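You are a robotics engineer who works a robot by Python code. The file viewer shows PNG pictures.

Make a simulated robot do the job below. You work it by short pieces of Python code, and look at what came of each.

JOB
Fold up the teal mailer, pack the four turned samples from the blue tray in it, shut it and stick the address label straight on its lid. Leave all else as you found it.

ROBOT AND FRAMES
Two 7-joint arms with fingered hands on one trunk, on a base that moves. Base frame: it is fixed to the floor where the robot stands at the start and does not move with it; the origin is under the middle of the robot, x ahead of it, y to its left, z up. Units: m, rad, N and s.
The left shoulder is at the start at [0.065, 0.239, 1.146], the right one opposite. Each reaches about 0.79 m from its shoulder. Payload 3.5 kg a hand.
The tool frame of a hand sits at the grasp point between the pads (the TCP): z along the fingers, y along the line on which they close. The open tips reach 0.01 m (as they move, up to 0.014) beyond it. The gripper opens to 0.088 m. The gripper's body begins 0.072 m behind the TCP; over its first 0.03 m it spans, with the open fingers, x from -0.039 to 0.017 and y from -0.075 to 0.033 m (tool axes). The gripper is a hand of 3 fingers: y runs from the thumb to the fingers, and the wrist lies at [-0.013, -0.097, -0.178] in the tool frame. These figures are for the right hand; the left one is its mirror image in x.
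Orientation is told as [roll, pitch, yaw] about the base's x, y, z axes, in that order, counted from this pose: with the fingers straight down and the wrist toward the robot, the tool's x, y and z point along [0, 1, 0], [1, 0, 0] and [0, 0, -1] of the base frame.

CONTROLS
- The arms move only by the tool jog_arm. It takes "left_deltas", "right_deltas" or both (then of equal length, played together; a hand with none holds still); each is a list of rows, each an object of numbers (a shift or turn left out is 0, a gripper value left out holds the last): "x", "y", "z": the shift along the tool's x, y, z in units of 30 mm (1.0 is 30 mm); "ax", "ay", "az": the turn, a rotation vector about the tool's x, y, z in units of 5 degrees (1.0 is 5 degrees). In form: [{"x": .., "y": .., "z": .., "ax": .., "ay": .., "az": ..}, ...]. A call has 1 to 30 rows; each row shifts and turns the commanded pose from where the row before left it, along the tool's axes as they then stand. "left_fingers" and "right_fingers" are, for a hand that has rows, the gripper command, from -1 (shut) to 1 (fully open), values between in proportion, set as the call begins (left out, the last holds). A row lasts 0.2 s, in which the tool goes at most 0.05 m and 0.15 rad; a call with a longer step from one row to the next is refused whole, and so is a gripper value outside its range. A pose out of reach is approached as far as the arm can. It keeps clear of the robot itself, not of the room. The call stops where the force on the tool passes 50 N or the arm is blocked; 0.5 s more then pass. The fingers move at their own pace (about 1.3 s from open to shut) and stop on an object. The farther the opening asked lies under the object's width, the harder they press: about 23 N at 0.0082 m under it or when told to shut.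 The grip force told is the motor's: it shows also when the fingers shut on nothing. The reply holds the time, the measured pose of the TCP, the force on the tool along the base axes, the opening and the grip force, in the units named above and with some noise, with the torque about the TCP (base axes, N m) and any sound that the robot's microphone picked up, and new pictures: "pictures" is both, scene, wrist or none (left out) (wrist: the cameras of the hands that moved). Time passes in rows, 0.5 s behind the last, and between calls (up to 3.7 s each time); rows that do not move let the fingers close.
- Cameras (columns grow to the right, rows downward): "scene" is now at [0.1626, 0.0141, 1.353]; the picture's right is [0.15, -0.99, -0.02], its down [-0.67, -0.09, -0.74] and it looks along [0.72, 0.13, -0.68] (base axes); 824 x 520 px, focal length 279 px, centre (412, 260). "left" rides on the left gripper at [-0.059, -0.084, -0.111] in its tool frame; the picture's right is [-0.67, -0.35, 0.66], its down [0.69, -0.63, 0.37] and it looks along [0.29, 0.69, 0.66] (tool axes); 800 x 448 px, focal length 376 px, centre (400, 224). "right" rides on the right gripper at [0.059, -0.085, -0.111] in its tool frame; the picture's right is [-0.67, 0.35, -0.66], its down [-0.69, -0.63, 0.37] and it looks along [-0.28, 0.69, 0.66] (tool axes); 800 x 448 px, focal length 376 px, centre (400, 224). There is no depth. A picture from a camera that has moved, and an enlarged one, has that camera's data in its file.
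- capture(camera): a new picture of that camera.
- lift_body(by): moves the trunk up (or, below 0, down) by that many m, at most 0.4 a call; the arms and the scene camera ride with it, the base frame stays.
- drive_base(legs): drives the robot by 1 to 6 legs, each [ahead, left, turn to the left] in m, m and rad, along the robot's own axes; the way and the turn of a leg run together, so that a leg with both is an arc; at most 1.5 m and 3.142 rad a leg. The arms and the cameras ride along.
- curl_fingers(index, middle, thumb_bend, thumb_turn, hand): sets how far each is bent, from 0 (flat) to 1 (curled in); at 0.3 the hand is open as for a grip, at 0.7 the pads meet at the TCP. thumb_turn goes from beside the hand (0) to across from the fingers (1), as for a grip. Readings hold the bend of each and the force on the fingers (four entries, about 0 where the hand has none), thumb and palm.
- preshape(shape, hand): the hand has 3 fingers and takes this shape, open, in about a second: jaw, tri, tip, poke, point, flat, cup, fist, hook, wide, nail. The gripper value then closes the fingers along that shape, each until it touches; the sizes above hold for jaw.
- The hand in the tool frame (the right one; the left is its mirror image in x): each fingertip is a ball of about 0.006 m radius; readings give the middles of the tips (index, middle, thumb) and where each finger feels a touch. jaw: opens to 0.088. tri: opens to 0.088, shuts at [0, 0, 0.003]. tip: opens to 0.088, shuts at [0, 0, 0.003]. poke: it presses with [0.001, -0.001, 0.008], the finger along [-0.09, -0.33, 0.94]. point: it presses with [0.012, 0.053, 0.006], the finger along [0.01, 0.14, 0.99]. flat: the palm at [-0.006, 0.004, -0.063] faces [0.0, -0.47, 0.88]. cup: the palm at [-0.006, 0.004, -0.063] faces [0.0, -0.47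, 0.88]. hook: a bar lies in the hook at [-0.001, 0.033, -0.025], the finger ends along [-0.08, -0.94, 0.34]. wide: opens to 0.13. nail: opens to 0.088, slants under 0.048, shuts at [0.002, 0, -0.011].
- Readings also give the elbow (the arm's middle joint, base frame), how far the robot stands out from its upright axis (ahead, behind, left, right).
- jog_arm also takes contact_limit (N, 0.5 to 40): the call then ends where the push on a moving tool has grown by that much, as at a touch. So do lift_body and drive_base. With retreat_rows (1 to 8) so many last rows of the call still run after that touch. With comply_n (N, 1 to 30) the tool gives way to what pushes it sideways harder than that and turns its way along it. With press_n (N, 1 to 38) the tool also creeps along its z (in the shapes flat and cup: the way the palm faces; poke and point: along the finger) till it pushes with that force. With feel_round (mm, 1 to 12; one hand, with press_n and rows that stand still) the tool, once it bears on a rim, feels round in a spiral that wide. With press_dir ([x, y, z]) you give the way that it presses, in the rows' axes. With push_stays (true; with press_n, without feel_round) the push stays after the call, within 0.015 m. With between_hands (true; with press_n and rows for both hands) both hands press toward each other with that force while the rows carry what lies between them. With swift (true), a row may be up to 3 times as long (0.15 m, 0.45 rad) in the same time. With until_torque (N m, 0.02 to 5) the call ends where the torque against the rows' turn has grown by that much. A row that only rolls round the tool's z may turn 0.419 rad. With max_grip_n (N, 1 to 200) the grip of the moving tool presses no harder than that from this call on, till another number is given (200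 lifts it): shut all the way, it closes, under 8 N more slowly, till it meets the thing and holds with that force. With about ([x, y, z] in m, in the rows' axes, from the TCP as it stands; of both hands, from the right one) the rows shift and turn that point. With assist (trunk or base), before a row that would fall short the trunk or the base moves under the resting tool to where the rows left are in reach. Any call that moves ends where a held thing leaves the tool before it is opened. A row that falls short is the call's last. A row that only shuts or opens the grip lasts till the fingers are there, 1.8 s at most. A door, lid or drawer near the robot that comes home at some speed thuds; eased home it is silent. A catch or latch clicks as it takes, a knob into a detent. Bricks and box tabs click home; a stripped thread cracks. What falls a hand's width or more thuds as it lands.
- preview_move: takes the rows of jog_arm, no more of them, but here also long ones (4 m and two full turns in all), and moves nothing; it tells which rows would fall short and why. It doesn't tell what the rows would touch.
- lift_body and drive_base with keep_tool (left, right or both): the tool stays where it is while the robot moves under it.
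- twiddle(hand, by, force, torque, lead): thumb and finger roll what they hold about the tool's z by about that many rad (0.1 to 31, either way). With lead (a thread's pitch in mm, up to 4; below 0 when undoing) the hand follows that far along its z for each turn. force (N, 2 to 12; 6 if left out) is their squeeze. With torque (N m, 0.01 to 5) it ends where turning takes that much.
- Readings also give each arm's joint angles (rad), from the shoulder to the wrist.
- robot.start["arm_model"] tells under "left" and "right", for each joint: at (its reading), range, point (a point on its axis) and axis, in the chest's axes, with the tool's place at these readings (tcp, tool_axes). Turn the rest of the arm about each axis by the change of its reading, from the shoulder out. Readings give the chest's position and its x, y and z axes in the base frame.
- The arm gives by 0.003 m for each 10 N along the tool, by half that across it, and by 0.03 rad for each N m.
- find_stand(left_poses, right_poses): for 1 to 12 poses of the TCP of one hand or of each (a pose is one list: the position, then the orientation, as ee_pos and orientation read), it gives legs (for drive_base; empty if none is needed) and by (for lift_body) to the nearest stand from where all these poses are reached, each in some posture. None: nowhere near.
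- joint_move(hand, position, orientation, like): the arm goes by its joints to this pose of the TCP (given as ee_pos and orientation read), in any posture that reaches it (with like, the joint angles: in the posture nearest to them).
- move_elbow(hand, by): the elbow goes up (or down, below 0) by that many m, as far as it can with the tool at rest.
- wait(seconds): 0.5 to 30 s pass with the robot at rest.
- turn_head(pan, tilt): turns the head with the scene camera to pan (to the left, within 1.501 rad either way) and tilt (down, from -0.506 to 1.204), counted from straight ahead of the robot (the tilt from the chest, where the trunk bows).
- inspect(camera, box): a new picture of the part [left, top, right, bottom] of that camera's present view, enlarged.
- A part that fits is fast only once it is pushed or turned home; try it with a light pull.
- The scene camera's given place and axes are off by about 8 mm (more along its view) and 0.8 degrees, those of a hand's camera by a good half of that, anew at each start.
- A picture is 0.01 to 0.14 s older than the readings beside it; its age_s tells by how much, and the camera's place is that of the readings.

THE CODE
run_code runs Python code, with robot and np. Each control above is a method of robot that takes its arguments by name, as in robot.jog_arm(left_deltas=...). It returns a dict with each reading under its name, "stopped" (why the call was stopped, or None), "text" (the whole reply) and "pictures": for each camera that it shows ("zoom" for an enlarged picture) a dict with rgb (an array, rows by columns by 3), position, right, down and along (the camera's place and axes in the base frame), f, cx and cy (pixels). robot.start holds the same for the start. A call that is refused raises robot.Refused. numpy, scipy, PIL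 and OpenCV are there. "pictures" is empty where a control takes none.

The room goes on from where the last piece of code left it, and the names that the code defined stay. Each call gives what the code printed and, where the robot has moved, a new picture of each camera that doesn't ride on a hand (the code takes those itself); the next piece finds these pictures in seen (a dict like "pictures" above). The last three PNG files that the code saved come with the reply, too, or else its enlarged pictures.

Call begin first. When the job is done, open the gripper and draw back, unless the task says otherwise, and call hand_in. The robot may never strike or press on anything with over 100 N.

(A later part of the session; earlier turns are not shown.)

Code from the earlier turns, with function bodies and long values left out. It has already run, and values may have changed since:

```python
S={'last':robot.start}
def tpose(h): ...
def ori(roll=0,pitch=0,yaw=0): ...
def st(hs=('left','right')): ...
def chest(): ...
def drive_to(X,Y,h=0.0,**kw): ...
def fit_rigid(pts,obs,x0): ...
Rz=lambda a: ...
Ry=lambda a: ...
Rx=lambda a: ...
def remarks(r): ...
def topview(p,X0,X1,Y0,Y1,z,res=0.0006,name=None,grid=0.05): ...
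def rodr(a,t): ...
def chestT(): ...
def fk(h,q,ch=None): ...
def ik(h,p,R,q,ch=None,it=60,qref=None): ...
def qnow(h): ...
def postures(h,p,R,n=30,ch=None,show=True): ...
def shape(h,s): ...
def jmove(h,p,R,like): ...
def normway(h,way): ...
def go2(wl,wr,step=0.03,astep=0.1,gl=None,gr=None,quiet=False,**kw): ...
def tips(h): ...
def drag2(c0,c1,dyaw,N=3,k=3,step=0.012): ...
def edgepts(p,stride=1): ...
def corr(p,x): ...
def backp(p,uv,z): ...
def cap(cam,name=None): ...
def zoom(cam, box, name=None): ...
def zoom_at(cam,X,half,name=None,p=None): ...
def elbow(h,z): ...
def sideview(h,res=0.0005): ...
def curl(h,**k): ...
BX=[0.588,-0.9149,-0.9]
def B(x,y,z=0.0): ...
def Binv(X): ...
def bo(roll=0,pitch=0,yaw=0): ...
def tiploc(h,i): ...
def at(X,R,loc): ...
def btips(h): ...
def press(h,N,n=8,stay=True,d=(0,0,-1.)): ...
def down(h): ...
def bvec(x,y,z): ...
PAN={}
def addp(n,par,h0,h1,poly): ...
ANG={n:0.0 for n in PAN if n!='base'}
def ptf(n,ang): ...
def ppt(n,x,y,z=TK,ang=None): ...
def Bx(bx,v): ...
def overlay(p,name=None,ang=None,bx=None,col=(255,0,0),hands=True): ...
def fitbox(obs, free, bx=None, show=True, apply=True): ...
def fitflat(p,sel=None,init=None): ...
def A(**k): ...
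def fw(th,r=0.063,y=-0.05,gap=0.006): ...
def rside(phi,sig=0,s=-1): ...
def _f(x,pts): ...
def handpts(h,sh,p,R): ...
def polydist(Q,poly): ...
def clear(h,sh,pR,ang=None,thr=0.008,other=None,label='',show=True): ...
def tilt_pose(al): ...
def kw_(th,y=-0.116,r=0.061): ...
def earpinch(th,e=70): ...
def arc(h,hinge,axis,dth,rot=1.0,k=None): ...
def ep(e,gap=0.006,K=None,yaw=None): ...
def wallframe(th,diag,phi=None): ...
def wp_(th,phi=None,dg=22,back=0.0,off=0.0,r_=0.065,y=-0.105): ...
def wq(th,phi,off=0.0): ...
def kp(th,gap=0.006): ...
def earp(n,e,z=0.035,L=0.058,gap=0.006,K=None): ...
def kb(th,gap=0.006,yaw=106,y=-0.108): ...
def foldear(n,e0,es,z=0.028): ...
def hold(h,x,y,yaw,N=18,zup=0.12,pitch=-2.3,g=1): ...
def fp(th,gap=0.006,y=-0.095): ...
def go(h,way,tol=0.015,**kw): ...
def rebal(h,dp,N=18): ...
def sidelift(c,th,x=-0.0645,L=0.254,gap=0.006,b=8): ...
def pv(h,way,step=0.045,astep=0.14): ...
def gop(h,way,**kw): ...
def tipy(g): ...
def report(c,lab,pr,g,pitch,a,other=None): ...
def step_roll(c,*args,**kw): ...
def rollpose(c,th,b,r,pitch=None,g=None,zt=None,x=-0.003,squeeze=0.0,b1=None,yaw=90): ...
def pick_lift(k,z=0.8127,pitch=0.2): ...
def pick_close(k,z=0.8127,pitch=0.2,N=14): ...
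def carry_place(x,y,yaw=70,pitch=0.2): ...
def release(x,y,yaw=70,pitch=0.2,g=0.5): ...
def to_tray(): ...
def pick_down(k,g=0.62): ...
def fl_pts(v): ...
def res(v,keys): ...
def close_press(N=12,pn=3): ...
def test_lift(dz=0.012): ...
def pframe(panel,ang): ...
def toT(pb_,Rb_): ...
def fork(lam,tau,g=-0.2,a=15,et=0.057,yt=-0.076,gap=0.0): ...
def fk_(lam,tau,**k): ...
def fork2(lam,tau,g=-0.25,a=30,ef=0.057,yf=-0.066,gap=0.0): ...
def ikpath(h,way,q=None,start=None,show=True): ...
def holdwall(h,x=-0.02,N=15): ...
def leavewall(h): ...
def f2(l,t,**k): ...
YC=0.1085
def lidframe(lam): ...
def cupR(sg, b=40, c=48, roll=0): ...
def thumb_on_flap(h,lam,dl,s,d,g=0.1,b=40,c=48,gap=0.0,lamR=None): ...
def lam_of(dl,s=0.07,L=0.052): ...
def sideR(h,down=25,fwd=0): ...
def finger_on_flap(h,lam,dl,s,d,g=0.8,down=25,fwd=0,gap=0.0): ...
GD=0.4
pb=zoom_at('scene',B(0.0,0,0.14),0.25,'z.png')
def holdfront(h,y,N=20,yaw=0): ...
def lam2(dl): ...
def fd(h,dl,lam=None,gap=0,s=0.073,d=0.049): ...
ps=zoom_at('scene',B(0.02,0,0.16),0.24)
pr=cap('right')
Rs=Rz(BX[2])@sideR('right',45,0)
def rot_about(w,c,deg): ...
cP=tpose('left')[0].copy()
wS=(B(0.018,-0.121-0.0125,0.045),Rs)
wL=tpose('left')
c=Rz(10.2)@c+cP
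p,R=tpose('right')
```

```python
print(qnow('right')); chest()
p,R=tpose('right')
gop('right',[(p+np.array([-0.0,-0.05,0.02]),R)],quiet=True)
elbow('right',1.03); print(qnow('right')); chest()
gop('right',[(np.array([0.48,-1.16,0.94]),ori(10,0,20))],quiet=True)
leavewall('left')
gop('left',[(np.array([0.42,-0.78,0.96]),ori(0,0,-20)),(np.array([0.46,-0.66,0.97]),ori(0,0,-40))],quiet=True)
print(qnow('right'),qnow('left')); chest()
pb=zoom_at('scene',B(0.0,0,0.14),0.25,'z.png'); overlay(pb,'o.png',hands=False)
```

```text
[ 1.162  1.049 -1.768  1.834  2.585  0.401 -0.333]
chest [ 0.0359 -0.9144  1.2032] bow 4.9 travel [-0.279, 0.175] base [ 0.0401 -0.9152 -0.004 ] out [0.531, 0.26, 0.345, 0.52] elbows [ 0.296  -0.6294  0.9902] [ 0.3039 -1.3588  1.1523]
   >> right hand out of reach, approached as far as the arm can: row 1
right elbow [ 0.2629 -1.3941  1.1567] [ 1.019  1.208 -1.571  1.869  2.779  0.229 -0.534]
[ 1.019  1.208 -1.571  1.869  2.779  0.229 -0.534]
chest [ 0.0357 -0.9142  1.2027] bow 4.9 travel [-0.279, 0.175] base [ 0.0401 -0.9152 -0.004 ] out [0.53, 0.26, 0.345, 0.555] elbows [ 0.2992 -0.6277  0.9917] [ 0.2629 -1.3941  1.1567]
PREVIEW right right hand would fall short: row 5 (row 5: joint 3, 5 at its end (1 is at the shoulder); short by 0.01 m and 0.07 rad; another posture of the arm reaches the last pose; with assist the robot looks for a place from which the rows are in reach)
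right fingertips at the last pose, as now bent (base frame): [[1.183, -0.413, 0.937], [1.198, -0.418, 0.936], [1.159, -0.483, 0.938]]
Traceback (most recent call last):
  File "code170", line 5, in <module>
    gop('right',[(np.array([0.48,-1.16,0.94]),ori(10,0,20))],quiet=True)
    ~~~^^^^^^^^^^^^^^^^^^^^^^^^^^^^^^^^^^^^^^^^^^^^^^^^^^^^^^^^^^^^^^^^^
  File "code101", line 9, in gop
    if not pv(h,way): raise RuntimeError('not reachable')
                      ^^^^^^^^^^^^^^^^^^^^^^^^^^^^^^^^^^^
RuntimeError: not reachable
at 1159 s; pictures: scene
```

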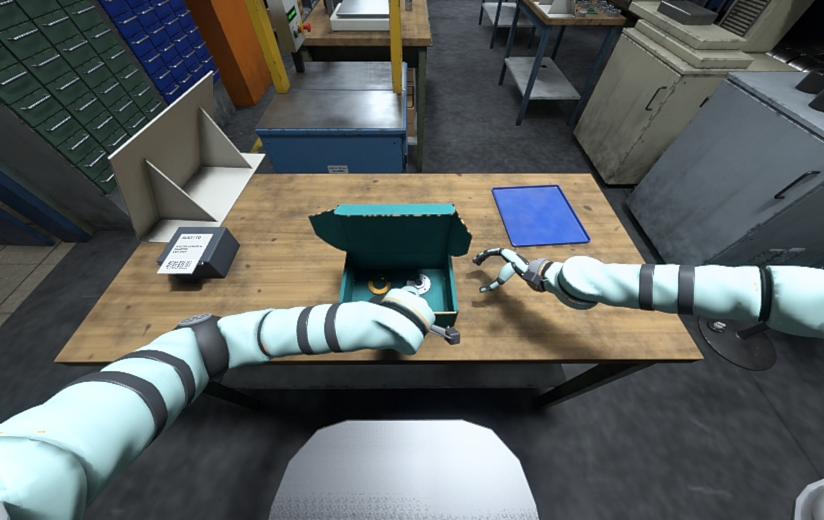

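```python
p,R=tpose('right')
gop('right',[(np.array([0.52,-1.15,0.93]),R),(np.array([0.52,-1.20,0.97]),R)],quiet=True)
print(qnow('right'))
jmove('right',np.array([0.52,-1.22,0.98]),ori(0,0,20),[0.65,0.9,-0.3,1.9,1.6,-1.6,0.9])
print(qnow('right'))
leavewall('left')
gop('left',[(np.array([0.42,-0.78,0.96]),ori(0,0,-20)),(np.array([0.46,-0.66,0.97]),ori(0,0,-40))],quiet=True)
print(qnow('right'),qnow('left')); chest()
pb=zoom_at('scene',B(0.0,0,0.14),0.25,'z.png'); overlay(pb,'o.png',hands=False)
```

```text
[ 0.965  1.571 -1.304  1.861  2.566 -0.267  0.003]
t=1162.8 stopped=None
 right: p=[ 0.5206 -1.2198  0.9789] o=[ 0.2 -0.1 19.9] F=[0.5 0.2 0.3] open=0.0623 g=0.1 ff=[0.1, 0.1, 0.1, 0.0, 0.1, 0.1]
[ 0.466  1.077 -0.223  1.988  1.48  -1.51   0.728] [ 0.1946 -1.4054  1.0779]
[ 0.466  1.077 -0.223  1.988  1.48  -1.51   0.728]
[ 0.468  1.077 -0.227  1.988  1.482 -1.508  0.726] [ 0.419  1.25  -0.361  2.187  1.569 -1.26   0.503]
chest [ 0.0362 -0.9142  1.203 ] bow 4.9 travel [-0.279, 0.175] base [ 0.0401 -0.9152 -0.004 ] out [0.545, 0.26, 0.589, 0.569] elbows [ 0.1751 -0.4003  1.1159] [ 0.1931 -1.4071  1.0766]
at 1169 s; pictures: scene, z.png, o.png
```

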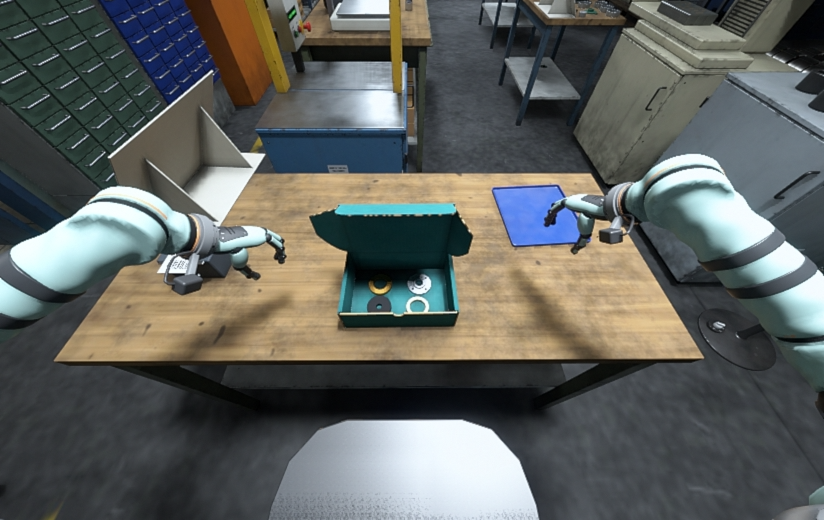

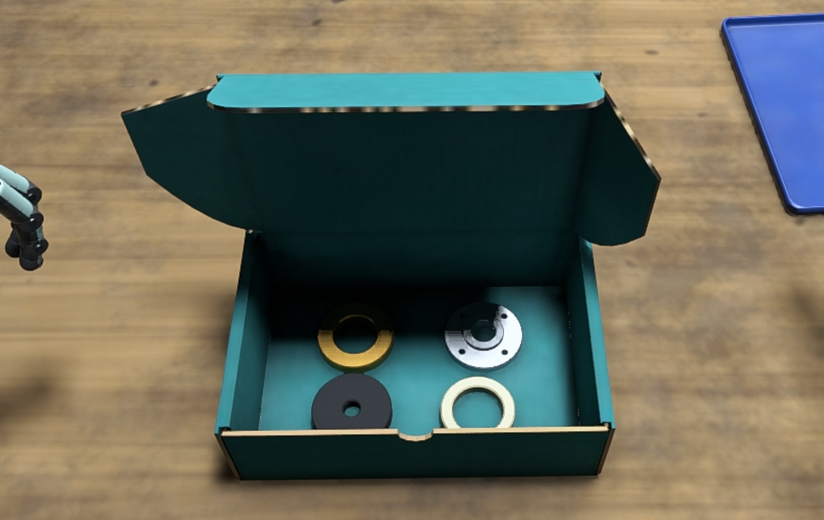

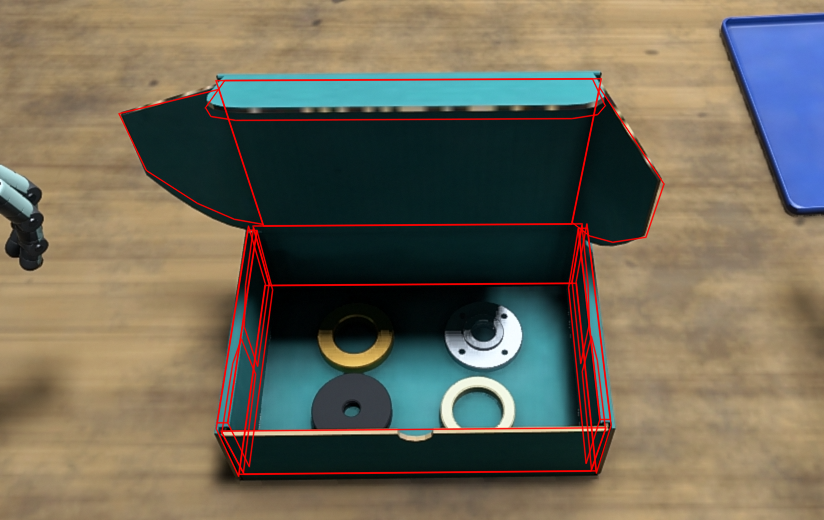

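```python
obs=[(pb,'base',-0.0775,0.121,238,479),(pb,'base',-0.0775,-0.121,601,475),(pb,'F',-0.1512,0.1175,220,434),(pb,'F',-0.1512,-0.1175,611,429),
 (pb,'lid',0.3035,0.11,218,77),(pb,'lid',0.3035,-0.11,601,74),(pb,'dL',0.275,0.174,122,114),(pb,'dR',0.275,-0.174,660,179),(pb,'dL',0.218,0.174,147,175),(pb,'dR',0.218,-0.174,643,235),(pb,'K',0.151,0.1175,249,231),
 (pb,'tuck',0.371,0.085,232,110),(pb,'tuck',0.371,-0.085,572,108)]
fitbox(obs,['pose','lid','tuck','dR'])
r=drive_to(-0.02,-0.905,0.0)
holdfront('right',0.025)
def lam2(dl): return float(np.interp(dl,[0,10,20,30,45,60,75,85,95],[5,10,15,18,16,13,9,7,6]))
w0=fd('left',0,gap=0.012); wa=(w0[0]-0.045*w0[1][:,2],w0[1])
way=[(wa[0]+np.array([0,0.02,0.02]),wa[1]),wa,w0]+[fd('left',d) for d in (20,45,75,91)]
ikpath('left',way); print(pv('left',way))
gop('left',way[:2],grip=GD,quiet=True,max_grip_n=200)
r=go('left',[w0],step=0.01,contact_limit=3)
for dl in (0,10,20,30,45):
    r=go('left',[fd('left',dl)],step=0.007,quiet=dl<30)
pl=cap('left'); overlay(pl,'lo.png',ang=A(lid=lam2(45),dL=45))
```

```text
box [ 0.4869 -0.8997  0.5222] {'lid': np.float64(3.9), 'tuck': np.float64(58.4), 'dR': np.float64(59.6)} res [ 2  0 -3 -2  2  3 -3  1 -2  1 -1  0 -3 -1  1  1 -1 -3  0  1  3 -1  4  1  0 -1]
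drive None [-0.0219 -0.8993 -0.005 ]
t=1178.2 stopped=None
 right: p=[ 0.4089 -0.8758  0.8497] o=[-0.1  2.7  0.4] F=[ 0.7 -0.2 -0.6] open=0.0 g=20.5 ff=[12.7, 6.5, 0.0, 0.0, 18.9, 0.0]
[[-0.0745  0.0304  0.0463]
 [-0.0751  0.0152  0.0459]
 [-0.0845  0.0239  0.0467]]
   [ 0.6   0.55  0.09  1.22  2.06 -1.47  0.56] err 0.0000 margin 0.40 elbow [ 0.2  -0.52  1.  ]
   [ 0.59  0.49  0.09  1.21  2.   -1.44  0.52] err 0.0000 margin 0.84 elbow [ 0.2  -0.54  0.99]
   [ 0.55  0.4   0.07  1.28  1.89 -1.38  0.53] err 0.0000 margin 0.81 elbow [ 0.19 -0.56  0.97]
   [ 0.38  0.39  0.08  1.53  1.81 -1.32  0.62] err 0.0000 margin 0.79 elbow [ 0.14 -0.56  0.94]
   [ 0.28  0.35  0.07  1.67  1.69 -1.24  0.68] err 0.0000 margin 0.75 elbow [ 0.11 -0.56  0.93]
   [ 0.23  0.28  0.03  1.79  1.51 -1.16  0.78] err 0.0000 margin 0.69 elbow [ 0.09 -0.58  0.92]
   [ 0.21  0.24  0.01  1.84  1.4  -1.13  0.84] err 0.0000 margin 0.64 elbow [ 0.09 -0.59  0.91]
True
t=1184.4 stopped=None
 left: p=[ 0.5406 -0.7311  0.9446] o=[-67.9  -0.1  -9.6] F=[-0.1 -0.3  0.7] open=0.0609 g=0.1 ff=[0.0, 0.0, 0.0, 0.0, 0.0, 0.1]
t=1188.2 stopped=None
 left: p=[ 0.4878 -0.7385  0.9366] o=[-68.4  -0.3  -5. ] F=[3.  1.9 1.3] open=0.0596 g=0.1 ff=[1.8, 1.3, 0.0, 0.1, 0.0, 0.1]
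t=1189.1 stopped=None
 left: p=[ 0.4807 -0.7434  0.9345] o=[-68.1   0.   -2.9] F=[2.2 1.7 1. ] open=0.0612 g=0.0 ff=[2.1, 0.6, 0.0, 0.0, 0.1, 0.0]
at 1189 s; pictures: scene, lo.png
```

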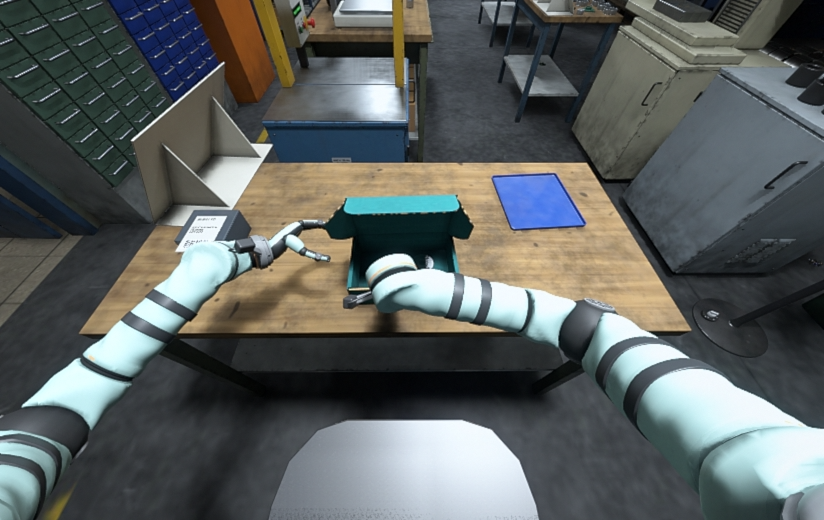

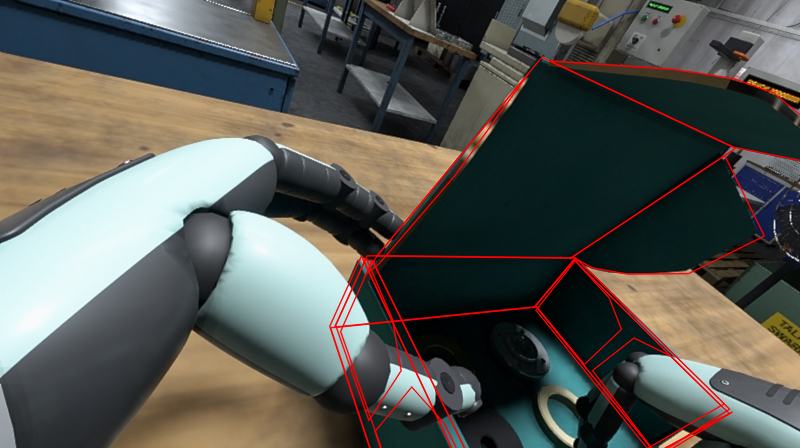

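```python
for dl,lam in [(60,13),(75,10),(85,8),(91,8)]:
    r=go('left',[fd('left',dl,lam)],step=0.007,quiet=dl<85)
pl=cap('left'); overlay(pl,'lo.png',ang=A(lid=7,dL=91))
z=zoom_at('scene',B(0.03,0.11,0.14),0.10,'z.png')
for dl,lam,gap in [(75,8,0),(60,6,0.002),(50,6,0.006)]:
    r=go('left',[fd('left',dl,lam,gap=gap)],step=0.007,quiet=True)
p,R=tpose('left')
r=go('left',[(p+bvec(0.005,0.04,0.01),R)],step=0.012,quiet=True)
ANG.update(lid=5,dL=58)
leavewall('right')
gop('right',[(np.array([0.40,-1.02,0.96]),ori(0,0,10)),(np.array([0.47,-1.14,0.98]),ori(0,0,30))],quiet=True)
print(qnow('left'),qnow('right'))
pb=zoom_at('scene',B(0.0,0,0.14),0.25,'z2.png'); overlay(pb,'o.png',hands=False)
```

```text
t=1191.8 stopped=None
 left: p=[ 0.4693 -0.7762  0.9381] o=[-68.   -0.1   3.2] F=[0.5 2.3 0. ] open=0.0604 g=0.0 ff=[2.4, 0.0, 0.0, 0.0, 0.0, 0.0]
t=1192.4 stopped=None
 left: p=[ 0.4678 -0.7846  0.9382] o=[-68.1  -0.1   4.2] F=[0.3 2.2 0.6] open=0.0622 g=0.1 ff=[2.0, 0.1, 0.0, 0.0, 0.0, 0.1]
[ 0.358  0.846 -0.304  1.63   2.058 -0.77   0.49 ] [ 0.663  1.052 -0.454  1.97   1.497 -1.443  0.688]
at 1203 s; pictures: scene, z.png, z2.png, o.png
```

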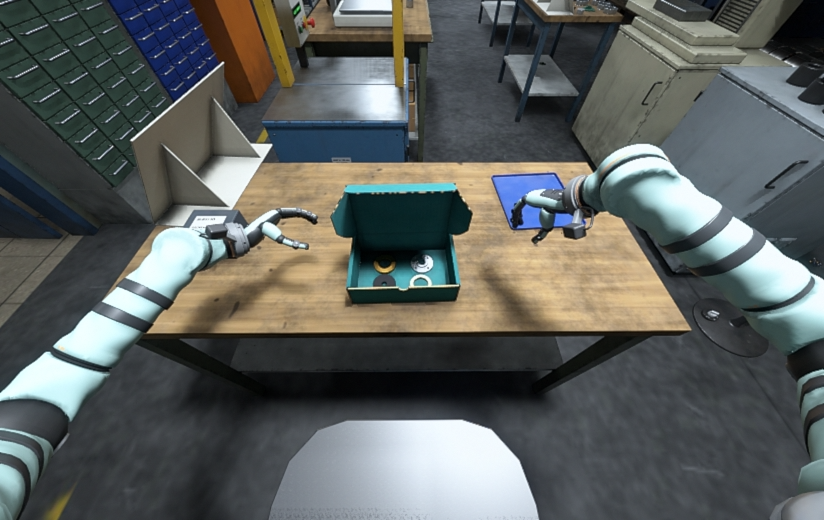

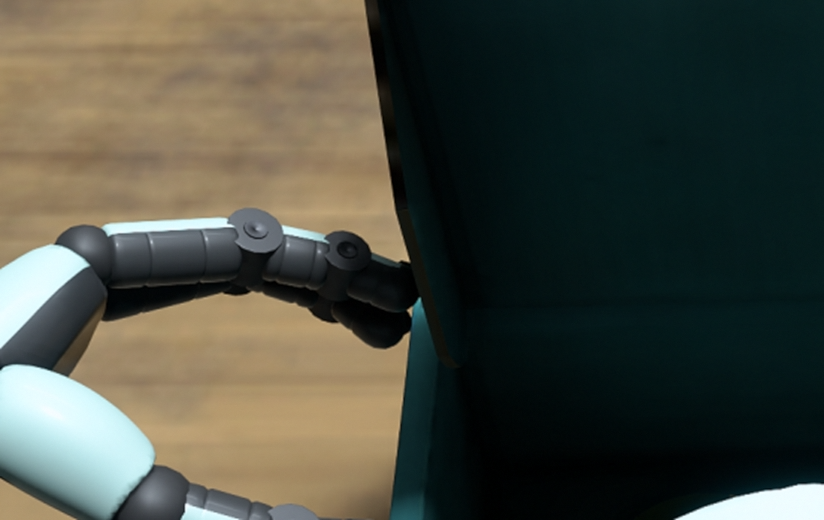

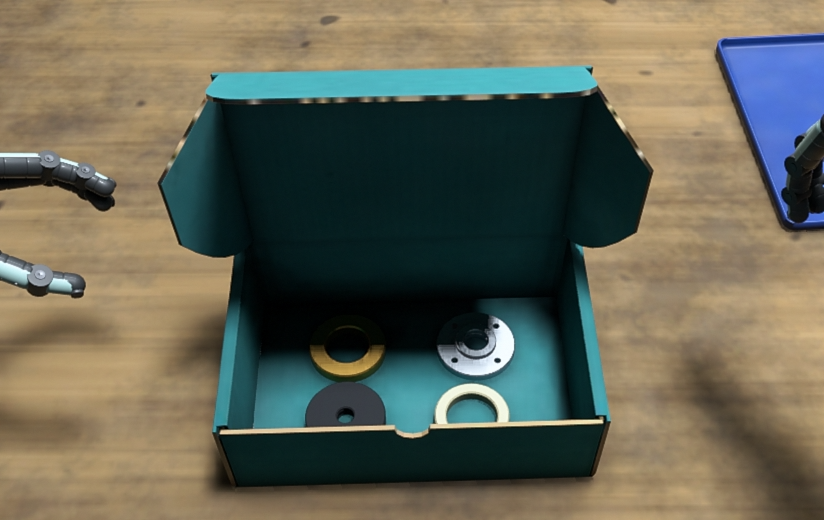

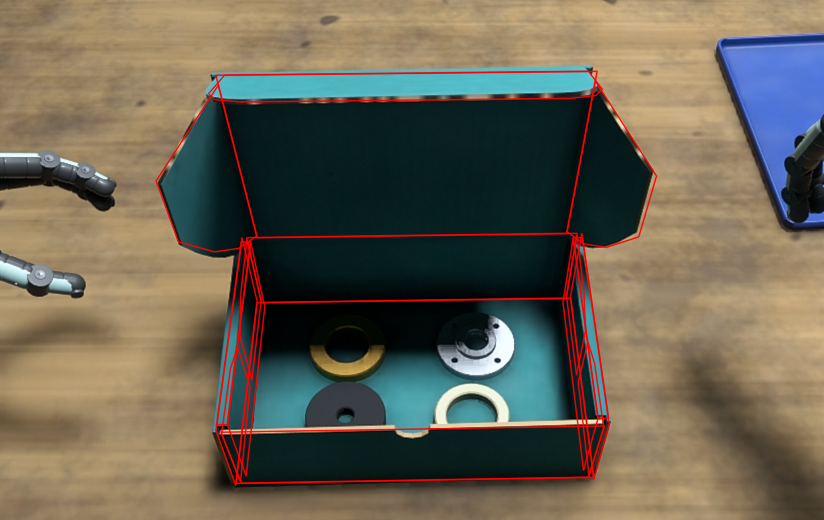

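```python
obs=[(pb,'base',-0.0775,0.121,234,486),(pb,'base',-0.0775,-0.121,594,476),(pb,'F',-0.1512,0.1175,217,433),(pb,'F',-0.1512,-0.1175,605,422),
 (pb,'lid',0.3035,0.111,212,76),(pb,'lid',0.3035,-0.111,592,69),(pb,'dL',0.275,0.174,160,183),(pb,'dR',0.275,-0.174,652,171),(pb,'dL',0.218,0.174,181,243),(pb,'dR',0.218,-0.174,635,232),
 (pb,'tuck',0.371,0.085,228,102),(pb,'tuck',0.371,-0.085,566,96)]
fitbox(obs,['pose','lid','tuck','dR','dL'])
for k in ('dL','dR'):
    sg=1 if k=='dL' else -1
    PAN[k]['h0'][1]=sg*0.1085; PAN[k]['h1'][1]=sg*0.1085; PAN[k]['poly'][0][1]=sg*0.1085; PAN[k]['poly'][-1][1]=sg*0.1085
fitbox(obs,['pose','lid','tuck','dR','dL'])
def cup(h,lam,out=0.0,back=0.0,b=40,c=47,g=0.1,s=0.112,rot=0.8,dl=92):
    sg=1 if h=='left' else -1
    o,M=lidframe(lam); MR=lidframe(lam*rot)[1]
    R=M.T@MR@cupR(sg,b,c); ty=tipy(g)
    thb=np.array([0,-ty,0.002]); fi=[np.array([-sg*0.005,ty,0.0025]),np.array([sg*0.009,ty,0.003])]
    nf=max((R@(f-thb))[2] for f in fi)
    d=-0.0074-nf-back
    tp=np.array([s,sg*(YC+0.0074+out-d*np.sin(np.radians(dl-90))),d])
    cup.info=(tp.round(3),(tp+R@(fi[0]-thb)).round(3))
    return toT(o+M@(tp-R@thb),M@R)
for b in (35,50):
    print('b',b)
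    for lam in (5,30,62):
        w=cup('right',lam,b=b); print(lam,cup.info,end=''); clear('right',0.1,w,A(lid=lam,dR=92,dL=92),thr=0.006)
    w=cup('right',76,b=b,out=0.018);  print(76,cup.info,end=''); clear('right',0.1,w,A(lid=76,dR=92,dL=92),thr=0.006)
    w=cup('right',5,b=b,out=0.04,back=0.006); print(cup.info,end=''); clear('right',0.1,w,ANG,thr=0.006)
    ikpath('right',[w]+[cup('right',l,b=b) for l in (5,30,62)])
```

```text
box [ 0.4873 -0.8976  1.2047] {'lid': np.float64(4.4), 'tuck': np.float64(59.5), 'dR': np.float64(59.3), 'dL': np.float64(62.5)} res [ 0 -1 -2 -1  2  1 -3  1 -3 -1  1 -1 -1  1  0  0  0  2  0  1  8  0  0  0]
box [ 0.4873 -0.8977  1.2074] {'lid': np.float64(4.2), 'tuck': np.float64(60.1), 'dR': np.float64(58.6), 'dL': np.float64(61.7)} res [ 0 -1 -2 -1  2  1 -3  1 -3 -2  1 -2 -1  1  1  0  0  3  0  1  8  0  0  0]
b 35
5 (array([ 0.112, -0.115,  0.034]), array([ 0.114, -0.07 , -0.007])) right lid/idx1:2 lid/idx2:-0 dR/thb1:5 dR/thb2:0
30 (array([ 0.112, -0.115,  0.034]), array([ 0.11 , -0.07 , -0.007])) right lid/idx1:3 lid/idx2:-0 dR/thb1:4 dR/thb2:0
62 (array([ 0.112, -0.115,  0.033]), array([ 0.106, -0.07 , -0.007])) right lid/idx1:4 lid/idx2:-0 lid/mid2:6 dR/thb1:4 dR/thb2:0
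76 (array([ 0.112, -0.133,  0.033]), array([ 0.104, -0.088, -0.007])) right lid/idx1:4 lid/idx2:-0 lid/mid2:5 oR/thb2:4 sR/thb2:5
(array([ 0.112, -0.155,  0.028]), array([ 0.114, -0.111, -0.013])) right lid/idx2:4 dR/idx2:4
   [ 1.01  0.57 -0.42  1.07  2.04 -1.61  0.21] err 0.0000 margin 0.65 elbow [ 0.28 -1.25  1.08]
   [ 1.01  0.52 -0.43  1.13  1.96 -1.56  0.28] err 0.0000 margin 0.85 elbow [ 0.28 -1.23  1.07]
   [ 0.69  0.56 -0.35  1.62  1.65 -1.31  0.15] err 0.0000 margin 0.89 elbow [ 0.22 -1.27  1.01]
   [ 0.32  0.44 -0.28  1.85  1.38 -0.95 -0.4 ] err 0.0000 margin 0.66 elbow [ 0.12 -1.26  0.94]
b 50
5 (array([ 0.112, -0.115,  0.034]), array([ 0.115, -0.071, -0.007])) right lid/idx1:3 lid/idx2:-0 lid/mid2:6 dR/thb2:0
30 (array([ 0.112, -0.115,  0.034]), array([ 0.111, -0.071, -0.007])) right lid/idx1:4 lid/idx2:-0 lid/mid2:5 dR/thb2:0
62 (array([ 0.112, -0.115,  0.034]), array([ 0.106, -0.071, -0.007])) right lid/idx1:5 lid/idx2:-0 lid/mid2:3 dR/thb2:0
76 (array([ 0.112, -0.133,  0.034]), array([ 0.104, -0.089, -0.007])) right lid/idx1:5 lid/idx2:-0 lid/mid2:3 oR/thb2:4 sR/thb2:5
(array([ 0.112, -0.155,  0.028]), array([ 0.115, -0.111, -0.013])) right lid/idx2:4 dR/idx2:4
   [ 1.05  0.4  -0.09  0.77  2.08 -1.9   0.25] err 0.0000 margin 0.64 elbow [ 0.29 -1.21  1.08]
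   [ 1.02  0.34 -0.1   0.87  2.01 -1.84  0.31] err 0.0000 margin 0.74 elbow [ 0.29 -1.19  1.06]
   [ 0.7   0.32 -0.05  1.41  1.83 -1.68  0.15] err 0.0000 margin 0.72 elbow [ 0.22 -1.21  0.99]
   [ 0.39  0.18  0.03  1.66  1.67 -1.48 -0.4 ] err 0.0000 margin 0.58 elbow [ 0.13 -1.19  0.93]
at 1203 s; pictures: none, as the robot has not moved
```

```python
def cp(h,lam,**k): return cup(h,lam,b=42,**k)
pre={}
for h in ('left','right'):
    w=cp(h,5,out=0.04,back=0.008); wa=(w[0]-0.045*w[1][:,2],w[1]); pre[h]=[wa,w]
    clear(h,0.1,wa,ANG,thr=0.02); print(pv(h,pre[h]+[cp(h,l) for l in (5,30,62)]))
p,R=tpose('left')
gop('left',[(p+np.array([0.0,0.02,0.04]),R),pre['left'][0]],grip=0.1,quiet=True)
gop('right',[pre['right'][0]],grip=0.1,quiet=True,max_grip_n=200)
r=go2([pre['left'][1]],[pre['right'][1]],step=0.012)
r=go2([cp('left',5,out=0.015,back=0.003),cp('left',6,back=0.001)],[cp('right',5,out=0.015,back=0.003),cp('right',6,back=0.001)],step=0.004)
print(S['last'].get('left_touch'),S['last'].get('right_touch'))
ps=zoom_at('scene',B(0.02,0,0.15),0.2,'z.png'); overlay(ps,'so.png',ang=A(lid=6,dL=92,dR=92))
```

```text
left 
True
 right 
True
t=1210.2 stopped=None
 left: p=[ 0.552  -0.7609  0.9884] o=[-40.   -2.5 -41.9] F=[ 0.1  0.4 -0.6] open=0.0473 g=0.0 ff=[0.0, 0.1, 0.0, 0.0, 0.1, 0.1]
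 right: p=[ 0.5583 -1.0329  0.9864] o=[39.6 -2.4 44. ] F=[ 0.1 -0.3 -1. ] open=0.0464 g=0.0 ff=[0.0, 0.0, 0.1, 0.0, 0.0, 0.0]
t=1212.9 stopped=None
 left: p=[ 0.5423 -0.8011  0.9878] o=[-38.7  -3.1 -42. ] F=[ 0.   1.6 -0.7] open=0.0492 g=0.1 ff=[0.2, 0.1, 0.0, 0.0, 2.0, 0.0]
 right: p=[ 0.5459 -0.9926  0.9889] o=[39.4 -3.2 44.7] F=[ 0.3 -3.3  0.5] open=0.0508 g=4.5 ff=[1.3, 0.0, 0.0, 0.0, 2.1, 0.0]
[None, None, [-0.0023, -0.0295, 0.0045]] [[0.0075, 0.0276, 0.0057], None, [0.0015, -0.0288, 0.0047]]
at 1213 s; pictures: scene, z.png, so.png
```

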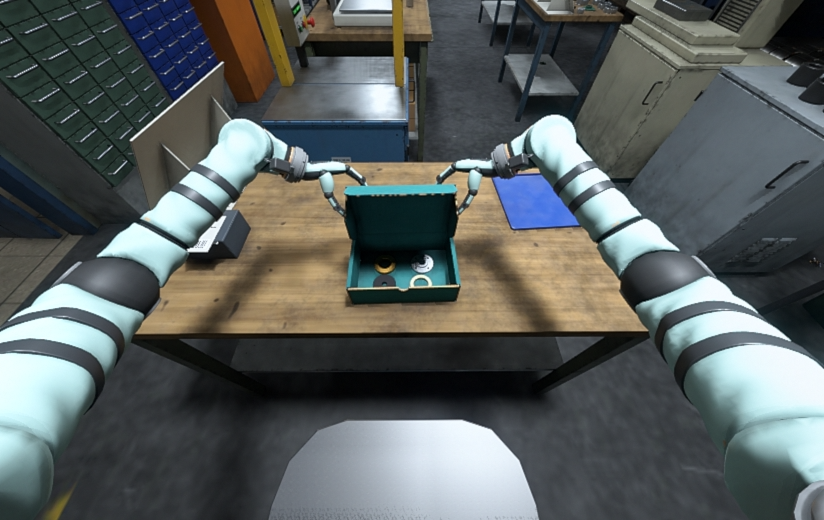

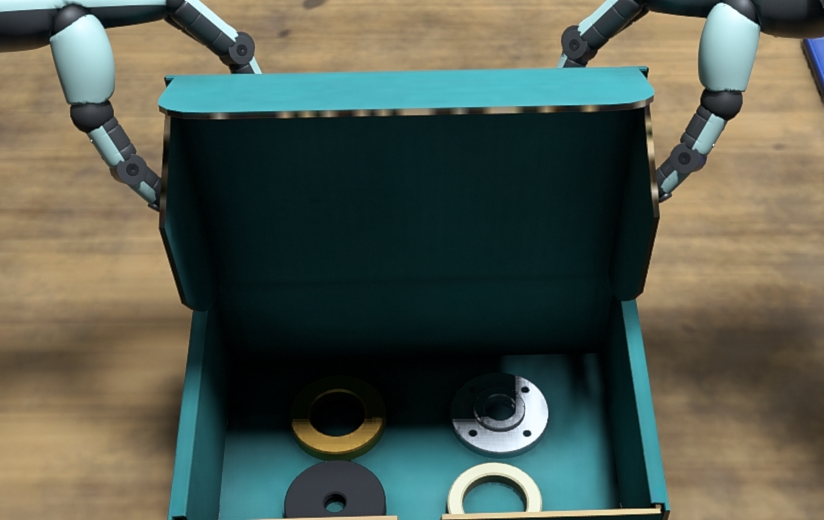

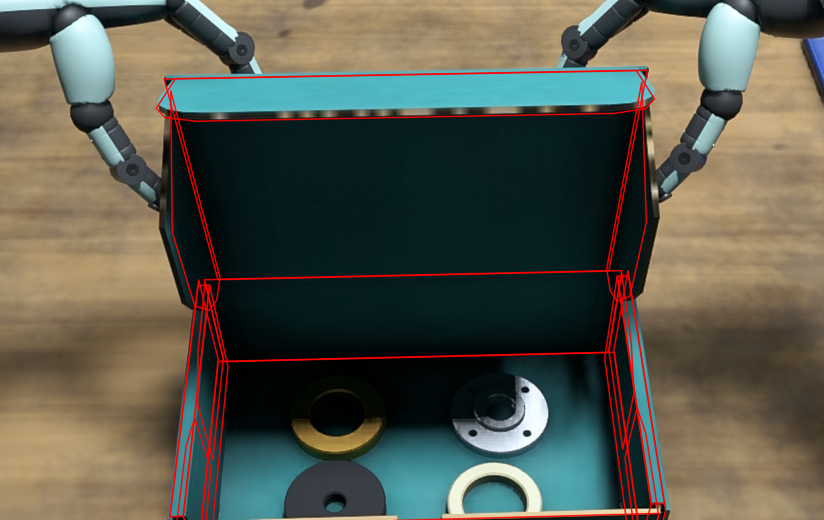

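```python
OUT=-0.002
r=go2([cp('left',l,out=OUT) for l in (6,12,18,24)],[cp('right',l,out=OUT) for l in (6,12,18,24)],step=0.006)
ps=zoom_at('scene',B(0.02,0,0.14),0.17,'z.png'); overlay(ps,'so.png',ang=A(lid=24,dL=92,dR=92))
pl=cap('left','l.png')
```

```text
t=1214.8 stopped=None
 left: p=[ 0.5084 -0.8023  0.9741] o=[-29.2 -13.5 -43.1] F=[-0.6  1.4 -0.4] open=0.0473 g=0.1 ff=[0.1, 0.1, 0.0, 0.0, 1.8, 0.0]
 right: p=[ 0.5121 -0.9887  0.9758] o=[ 28.8 -13.6  45.7] F=[ 1.8 -2.7  2.6] open=0.047 g=0.3 ff=[1.5, 0.1, 0.1, 0.0, 1.8, 0.0]
at 1215 s; pictures: scene, z.png, so.png, l.png
```

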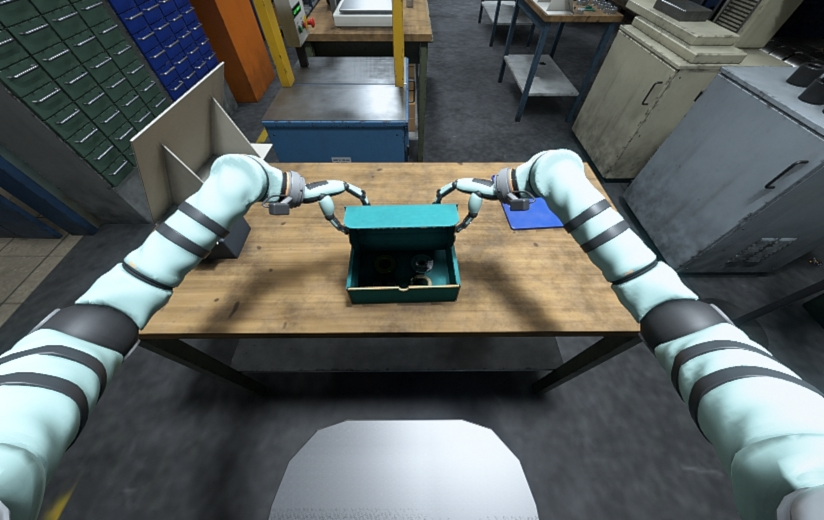

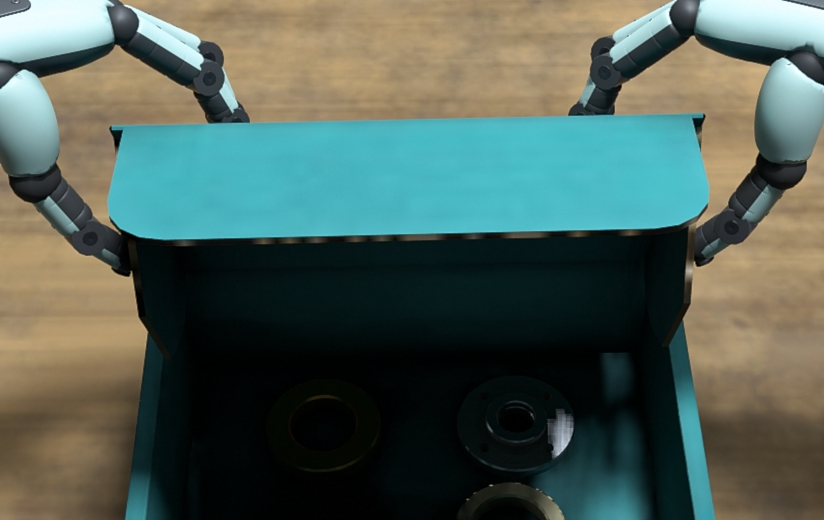

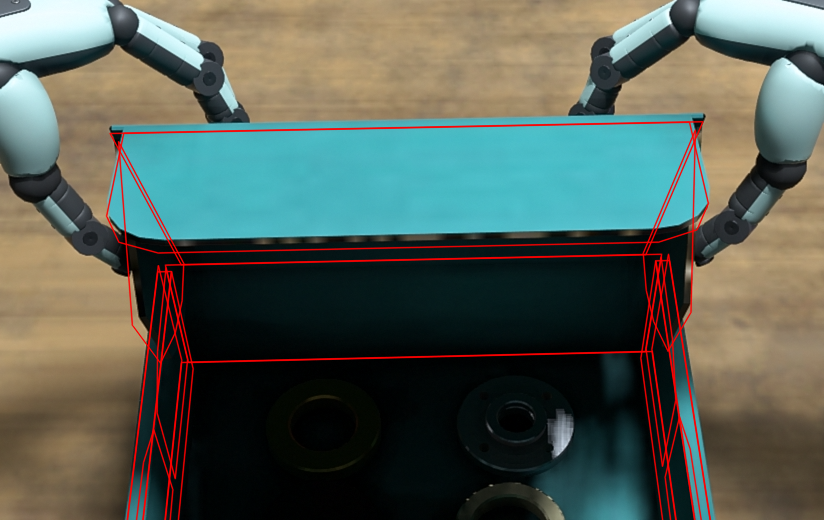

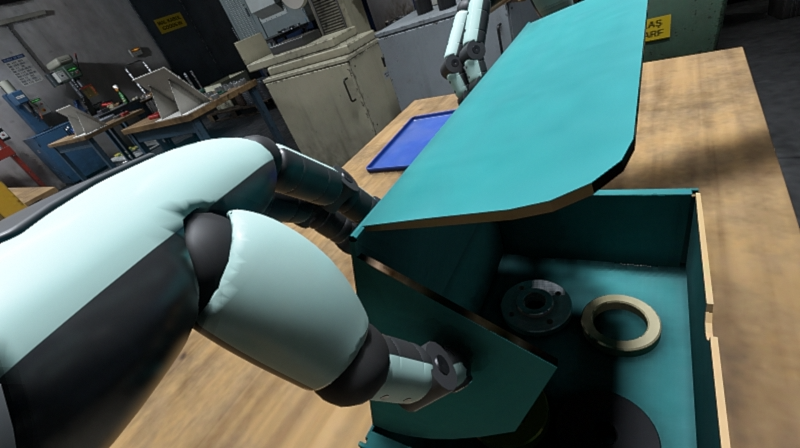

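```python
for l in (30,36,42,50,60):
    r=go2([cp('left',l,out=OUT)],[cp('right',l,out=OUT)],step=0.005)
    ff=sum(S['last']['left_finger forces'][:2])+sum(S['last']['right_finger forces'][:2])
    if ff>5: print('high',l); break
ps=zoom_at('scene',B(0.0,0,0.11),0.17,'z.png')
pl=cap('left','l.png'); pr=cap('right','r.png')
```

```text
t=1215.9 stopped=None
 left: p=[ 0.4996 -0.8064  0.967 ] o=[-25.4 -17.1 -44.4] F=[-0.1  1.1  1.1] open=0.0477 g=0.0 ff=[0.4, 0.0, 0.0, 0.0, 1.6, 0.0]
 right: p=[ 0.5043 -0.9915  0.9654] o=[ 25.4 -17.   46.5] F=[ 0.7 -2.   2. ] open=0.0477 g=0.1 ff=[1.6, 0.0, 0.1, 0.0, 1.6, 0.1]
t=1216.9 stopped=None
 left: p=[ 0.4919 -0.8032  0.9605] o=[-22.1 -20.2 -45.4] F=[0.  0.8 0.6] open=0.049 g=0.0 ff=[0.5, 0.0, 0.0, 0.0, 1.5, 0.0]
 right: p=[ 0.4946 -0.9905  0.9586] o=[ 22.  -19.9  47.8] F=[ 1.1 -2.4  2.1] open=0.0479 g=0.3 ff=[1.5, 0.0, 0.0, 0.0, 1.6, 0.1]
t=1218.0 stopped=None
 left: p=[ 0.4829 -0.8042  0.9502] o=[-18.2 -23.5 -46.9] F=[1.  2.  0.9] open=0.0476 g=0.2 ff=[1.5, 0.1, 0.0, 0.0, 1.9, 0.0]
 right: p=[ 0.4845 -0.9898  0.9514] o=[ 18.  -23.8  49.3] F=[ 0.8 -1.3  0.6] open=0.048 g=0.5 ff=[1.4, 0.0, 0.0, 0.1, 1.3, 0.0]
t=1219.5 stopped=None
 left: p=[ 0.473  -0.805   0.9386] o=[-12.7 -27.8 -49. ] F=[1.2 2.2 1. ] open=0.0451 g=0.2 ff=[1.8, 0.1, 0.1, 0.1, 1.4, 0.0]
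 right: p=[ 0.4773 -0.9913  0.9398] o=[ 13.  -27.4  51.6] F=[-0.2 -1.1  0.5] open=0.0482 g=0.7 ff=[0.7, 0.0, 0.0, 0.0, 1.3, 0.0]
t=1221.0 stopped=None
 left: p=[ 0.4651 -0.8057  0.9227] o=[ -5.3 -32.5 -52.8] F=[0.4 0.4 0.3] open=0.0469 g=0.8 ff=[0.5, 0.0, 0.0, 0.0, 1.3, 0.0]
 right: p=[ 0.4686 -0.9918  0.9215] o=[  5.  -32.8  55.2] F=[-1.1 -2.   2.4] open=0.0478 g=0.3 ff=[1.5, 0.1, 0.1, 0.0, 1.4, 0.1]
at 1221 s; pictures: scene, z.png, l.png, r.png
```

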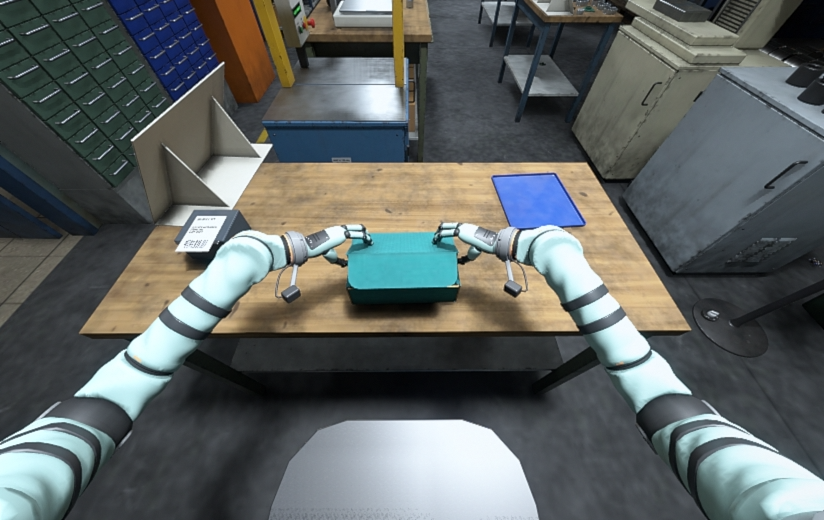

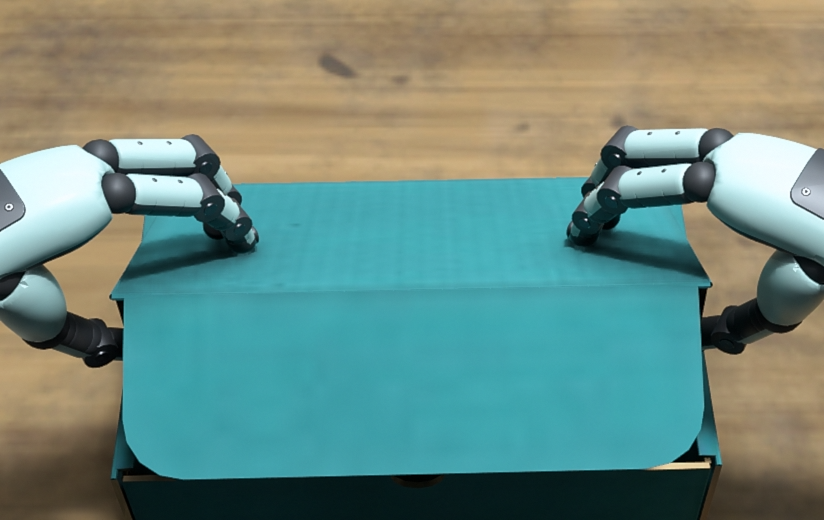

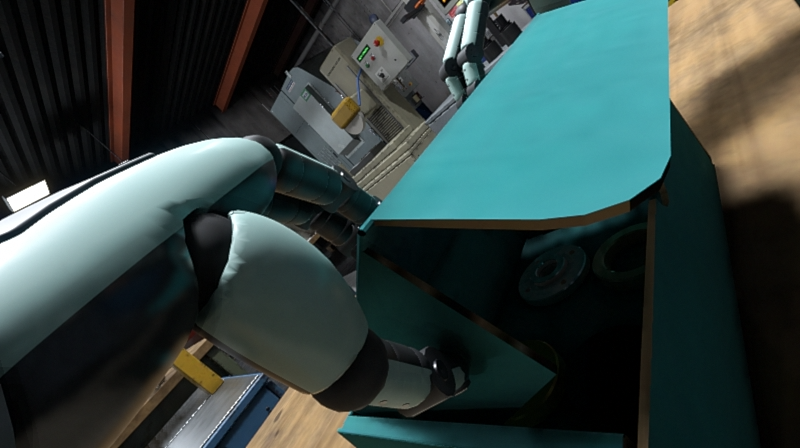

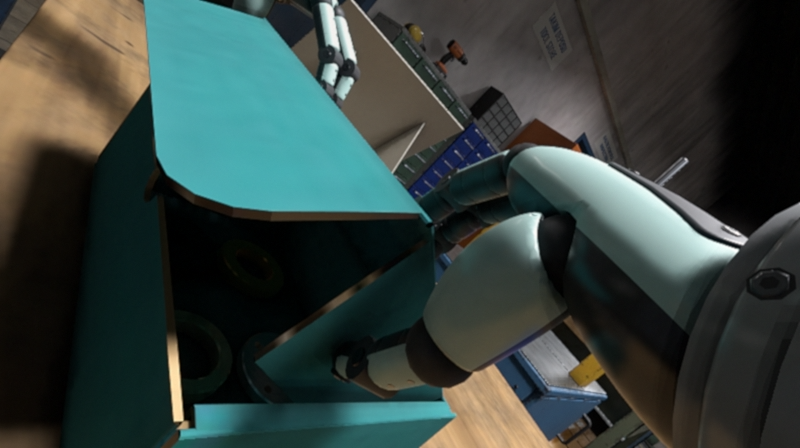

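```python
r=go2([cp('left',60,out=0.018)],[cp('right',60,out=0.018)],step=0.005)
r=go2([cp('left',l,out=0.018) for l in (65,70)],[cp('right',l,out=0.018) for l in (65,70)],step=0.005)
for l in (62,54,46,38):
    r=go2([cp('left',l,out=0.018)],[cp('right',l,out=0.018)],step=0.005,quiet=True)
    a,b_=S['last']['left_finger forces'],S['last']['right_finger forces']; print(l,a,b_)
    if sum(a[:2])+sum(b_[:2])<0.35: break
pl=cap('left','l.png'); pr=cap('right','r.png')
ps=zoom_at('scene',B(0.0,0,0.11),0.2,'z.png')
```

```text
>> stopped in row 4 (right hand): the held thing left the tool; the commanded pose is now the measured one
   !! left off target by 10 mm, 0.1 deg
   !! right off target by 9 mm, 0.4 deg
t=1222.2 stopped=stopped in row 4 (right hand): the held thing left the tool; the commanded pose is now the measured one
 left: p=[ 0.4637 -0.7947  0.9221] o=[ -5.4 -32.6 -52.8] F=[1.6 0.3 1.3] open=0.0484 g=0.0 ff=[2.1, 0.1, 0.0, 0.1, 0.0, 0.0]
 right: p=[ 0.47   -1.0021  0.9213] o=[  5.  -32.7  55.2] F=[ 0.3 -0.8  0.8] open=0.0478 g=0.1 ff=[0.8, 0.1, 0.0, 0.0, 0.0, 0.0]
t=1224.3 stopped=None
 left: p=[ 0.4569 -0.7851  0.9028] o=[  2.3 -37.1 -57.1] F=[ 0.4 -1.   1.9] open=0.0475 g=0.1 ff=[2.6, 0.0, 0.1, 0.0, 0.0, 0.0]
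 right: p=[ 0.4646 -1.0108  0.9035] o=[ -2.5 -37.   59.5] F=[ 0.5  0.2 -0.2] open=0.0478 g=0.2 ff=[0.1, 0.0, 0.1, 0.1, 0.0, 0.0]
62 [0.3, 0.1, 0.0, 0.0, 0.0, 0.0] [0.0, 0.0, 0.1, 0.0, 0.0, 0.1]
54 [0.0, 0.0, 0.0, 0.1, 0.0, 0.0] [0.0, 0.0, 0.0, 0.0, 0.1, 0.0]
at 1227 s; pictures: scene, l.png, r.png, z.png
```

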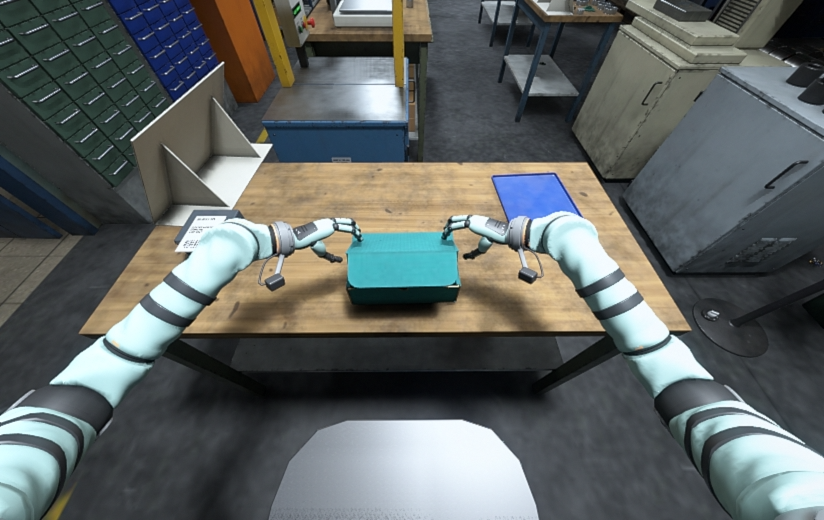

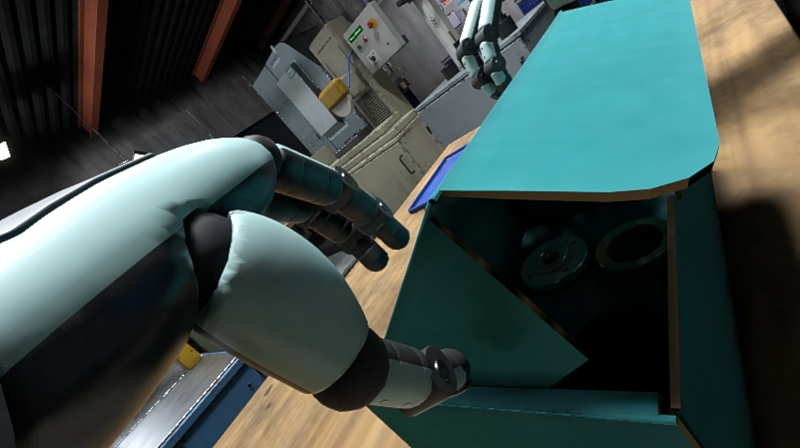

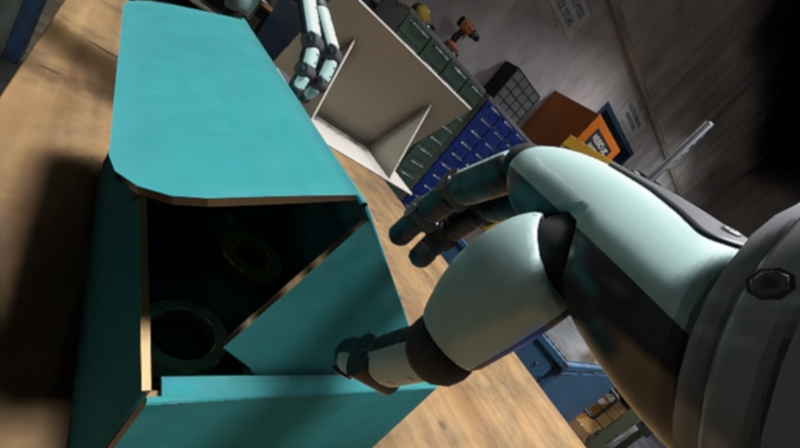

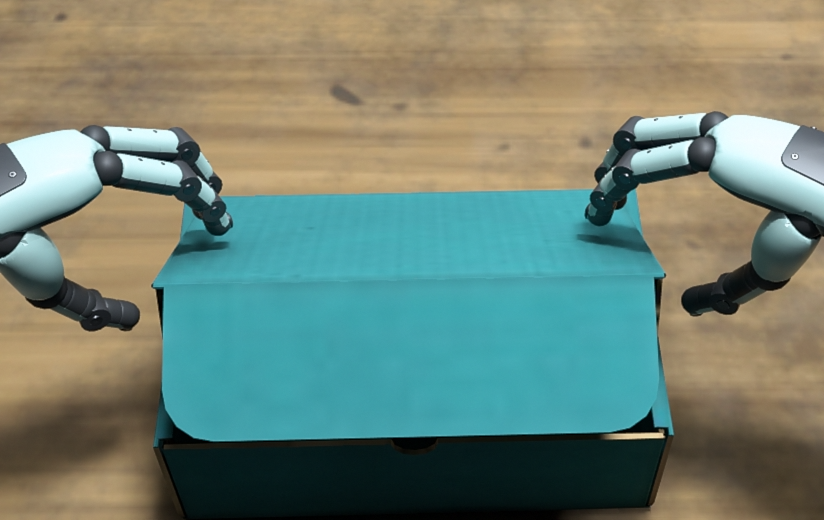

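```python
wl=tpose('left'); wr=tpose('right')
r=go2([(wl[0]+np.array([0,0.03,0.05]),wl[1]),(np.array([0.56,-0.75,0.98]),ori(0,0,-75))],[(wr[0]+np.array([0,-0.03,0.05]),wr[1]),(np.array([0.42,-1.08,0.98]),ori(0,-20,40))],quiet=True)
ANG.update(lid=59,dL=90,dR=90)
pb=zoom_at('scene',B(0.0,0,0.10),0.19,'z.png'); overlay(pb,'o.png',hands=False)
pr=cap('right'); overlay(pr,'ro.png')
print(qnow('left'),qnow('right'))
```

```text
[ 1.103  0.735 -0.682  1.22   2.03  -1.553 -0.339] [ 0.293  0.841 -0.22   2.257  1.237 -1.204  0.424]
at 1229 s; pictures: scene, z.png, o.png, ro.png
```

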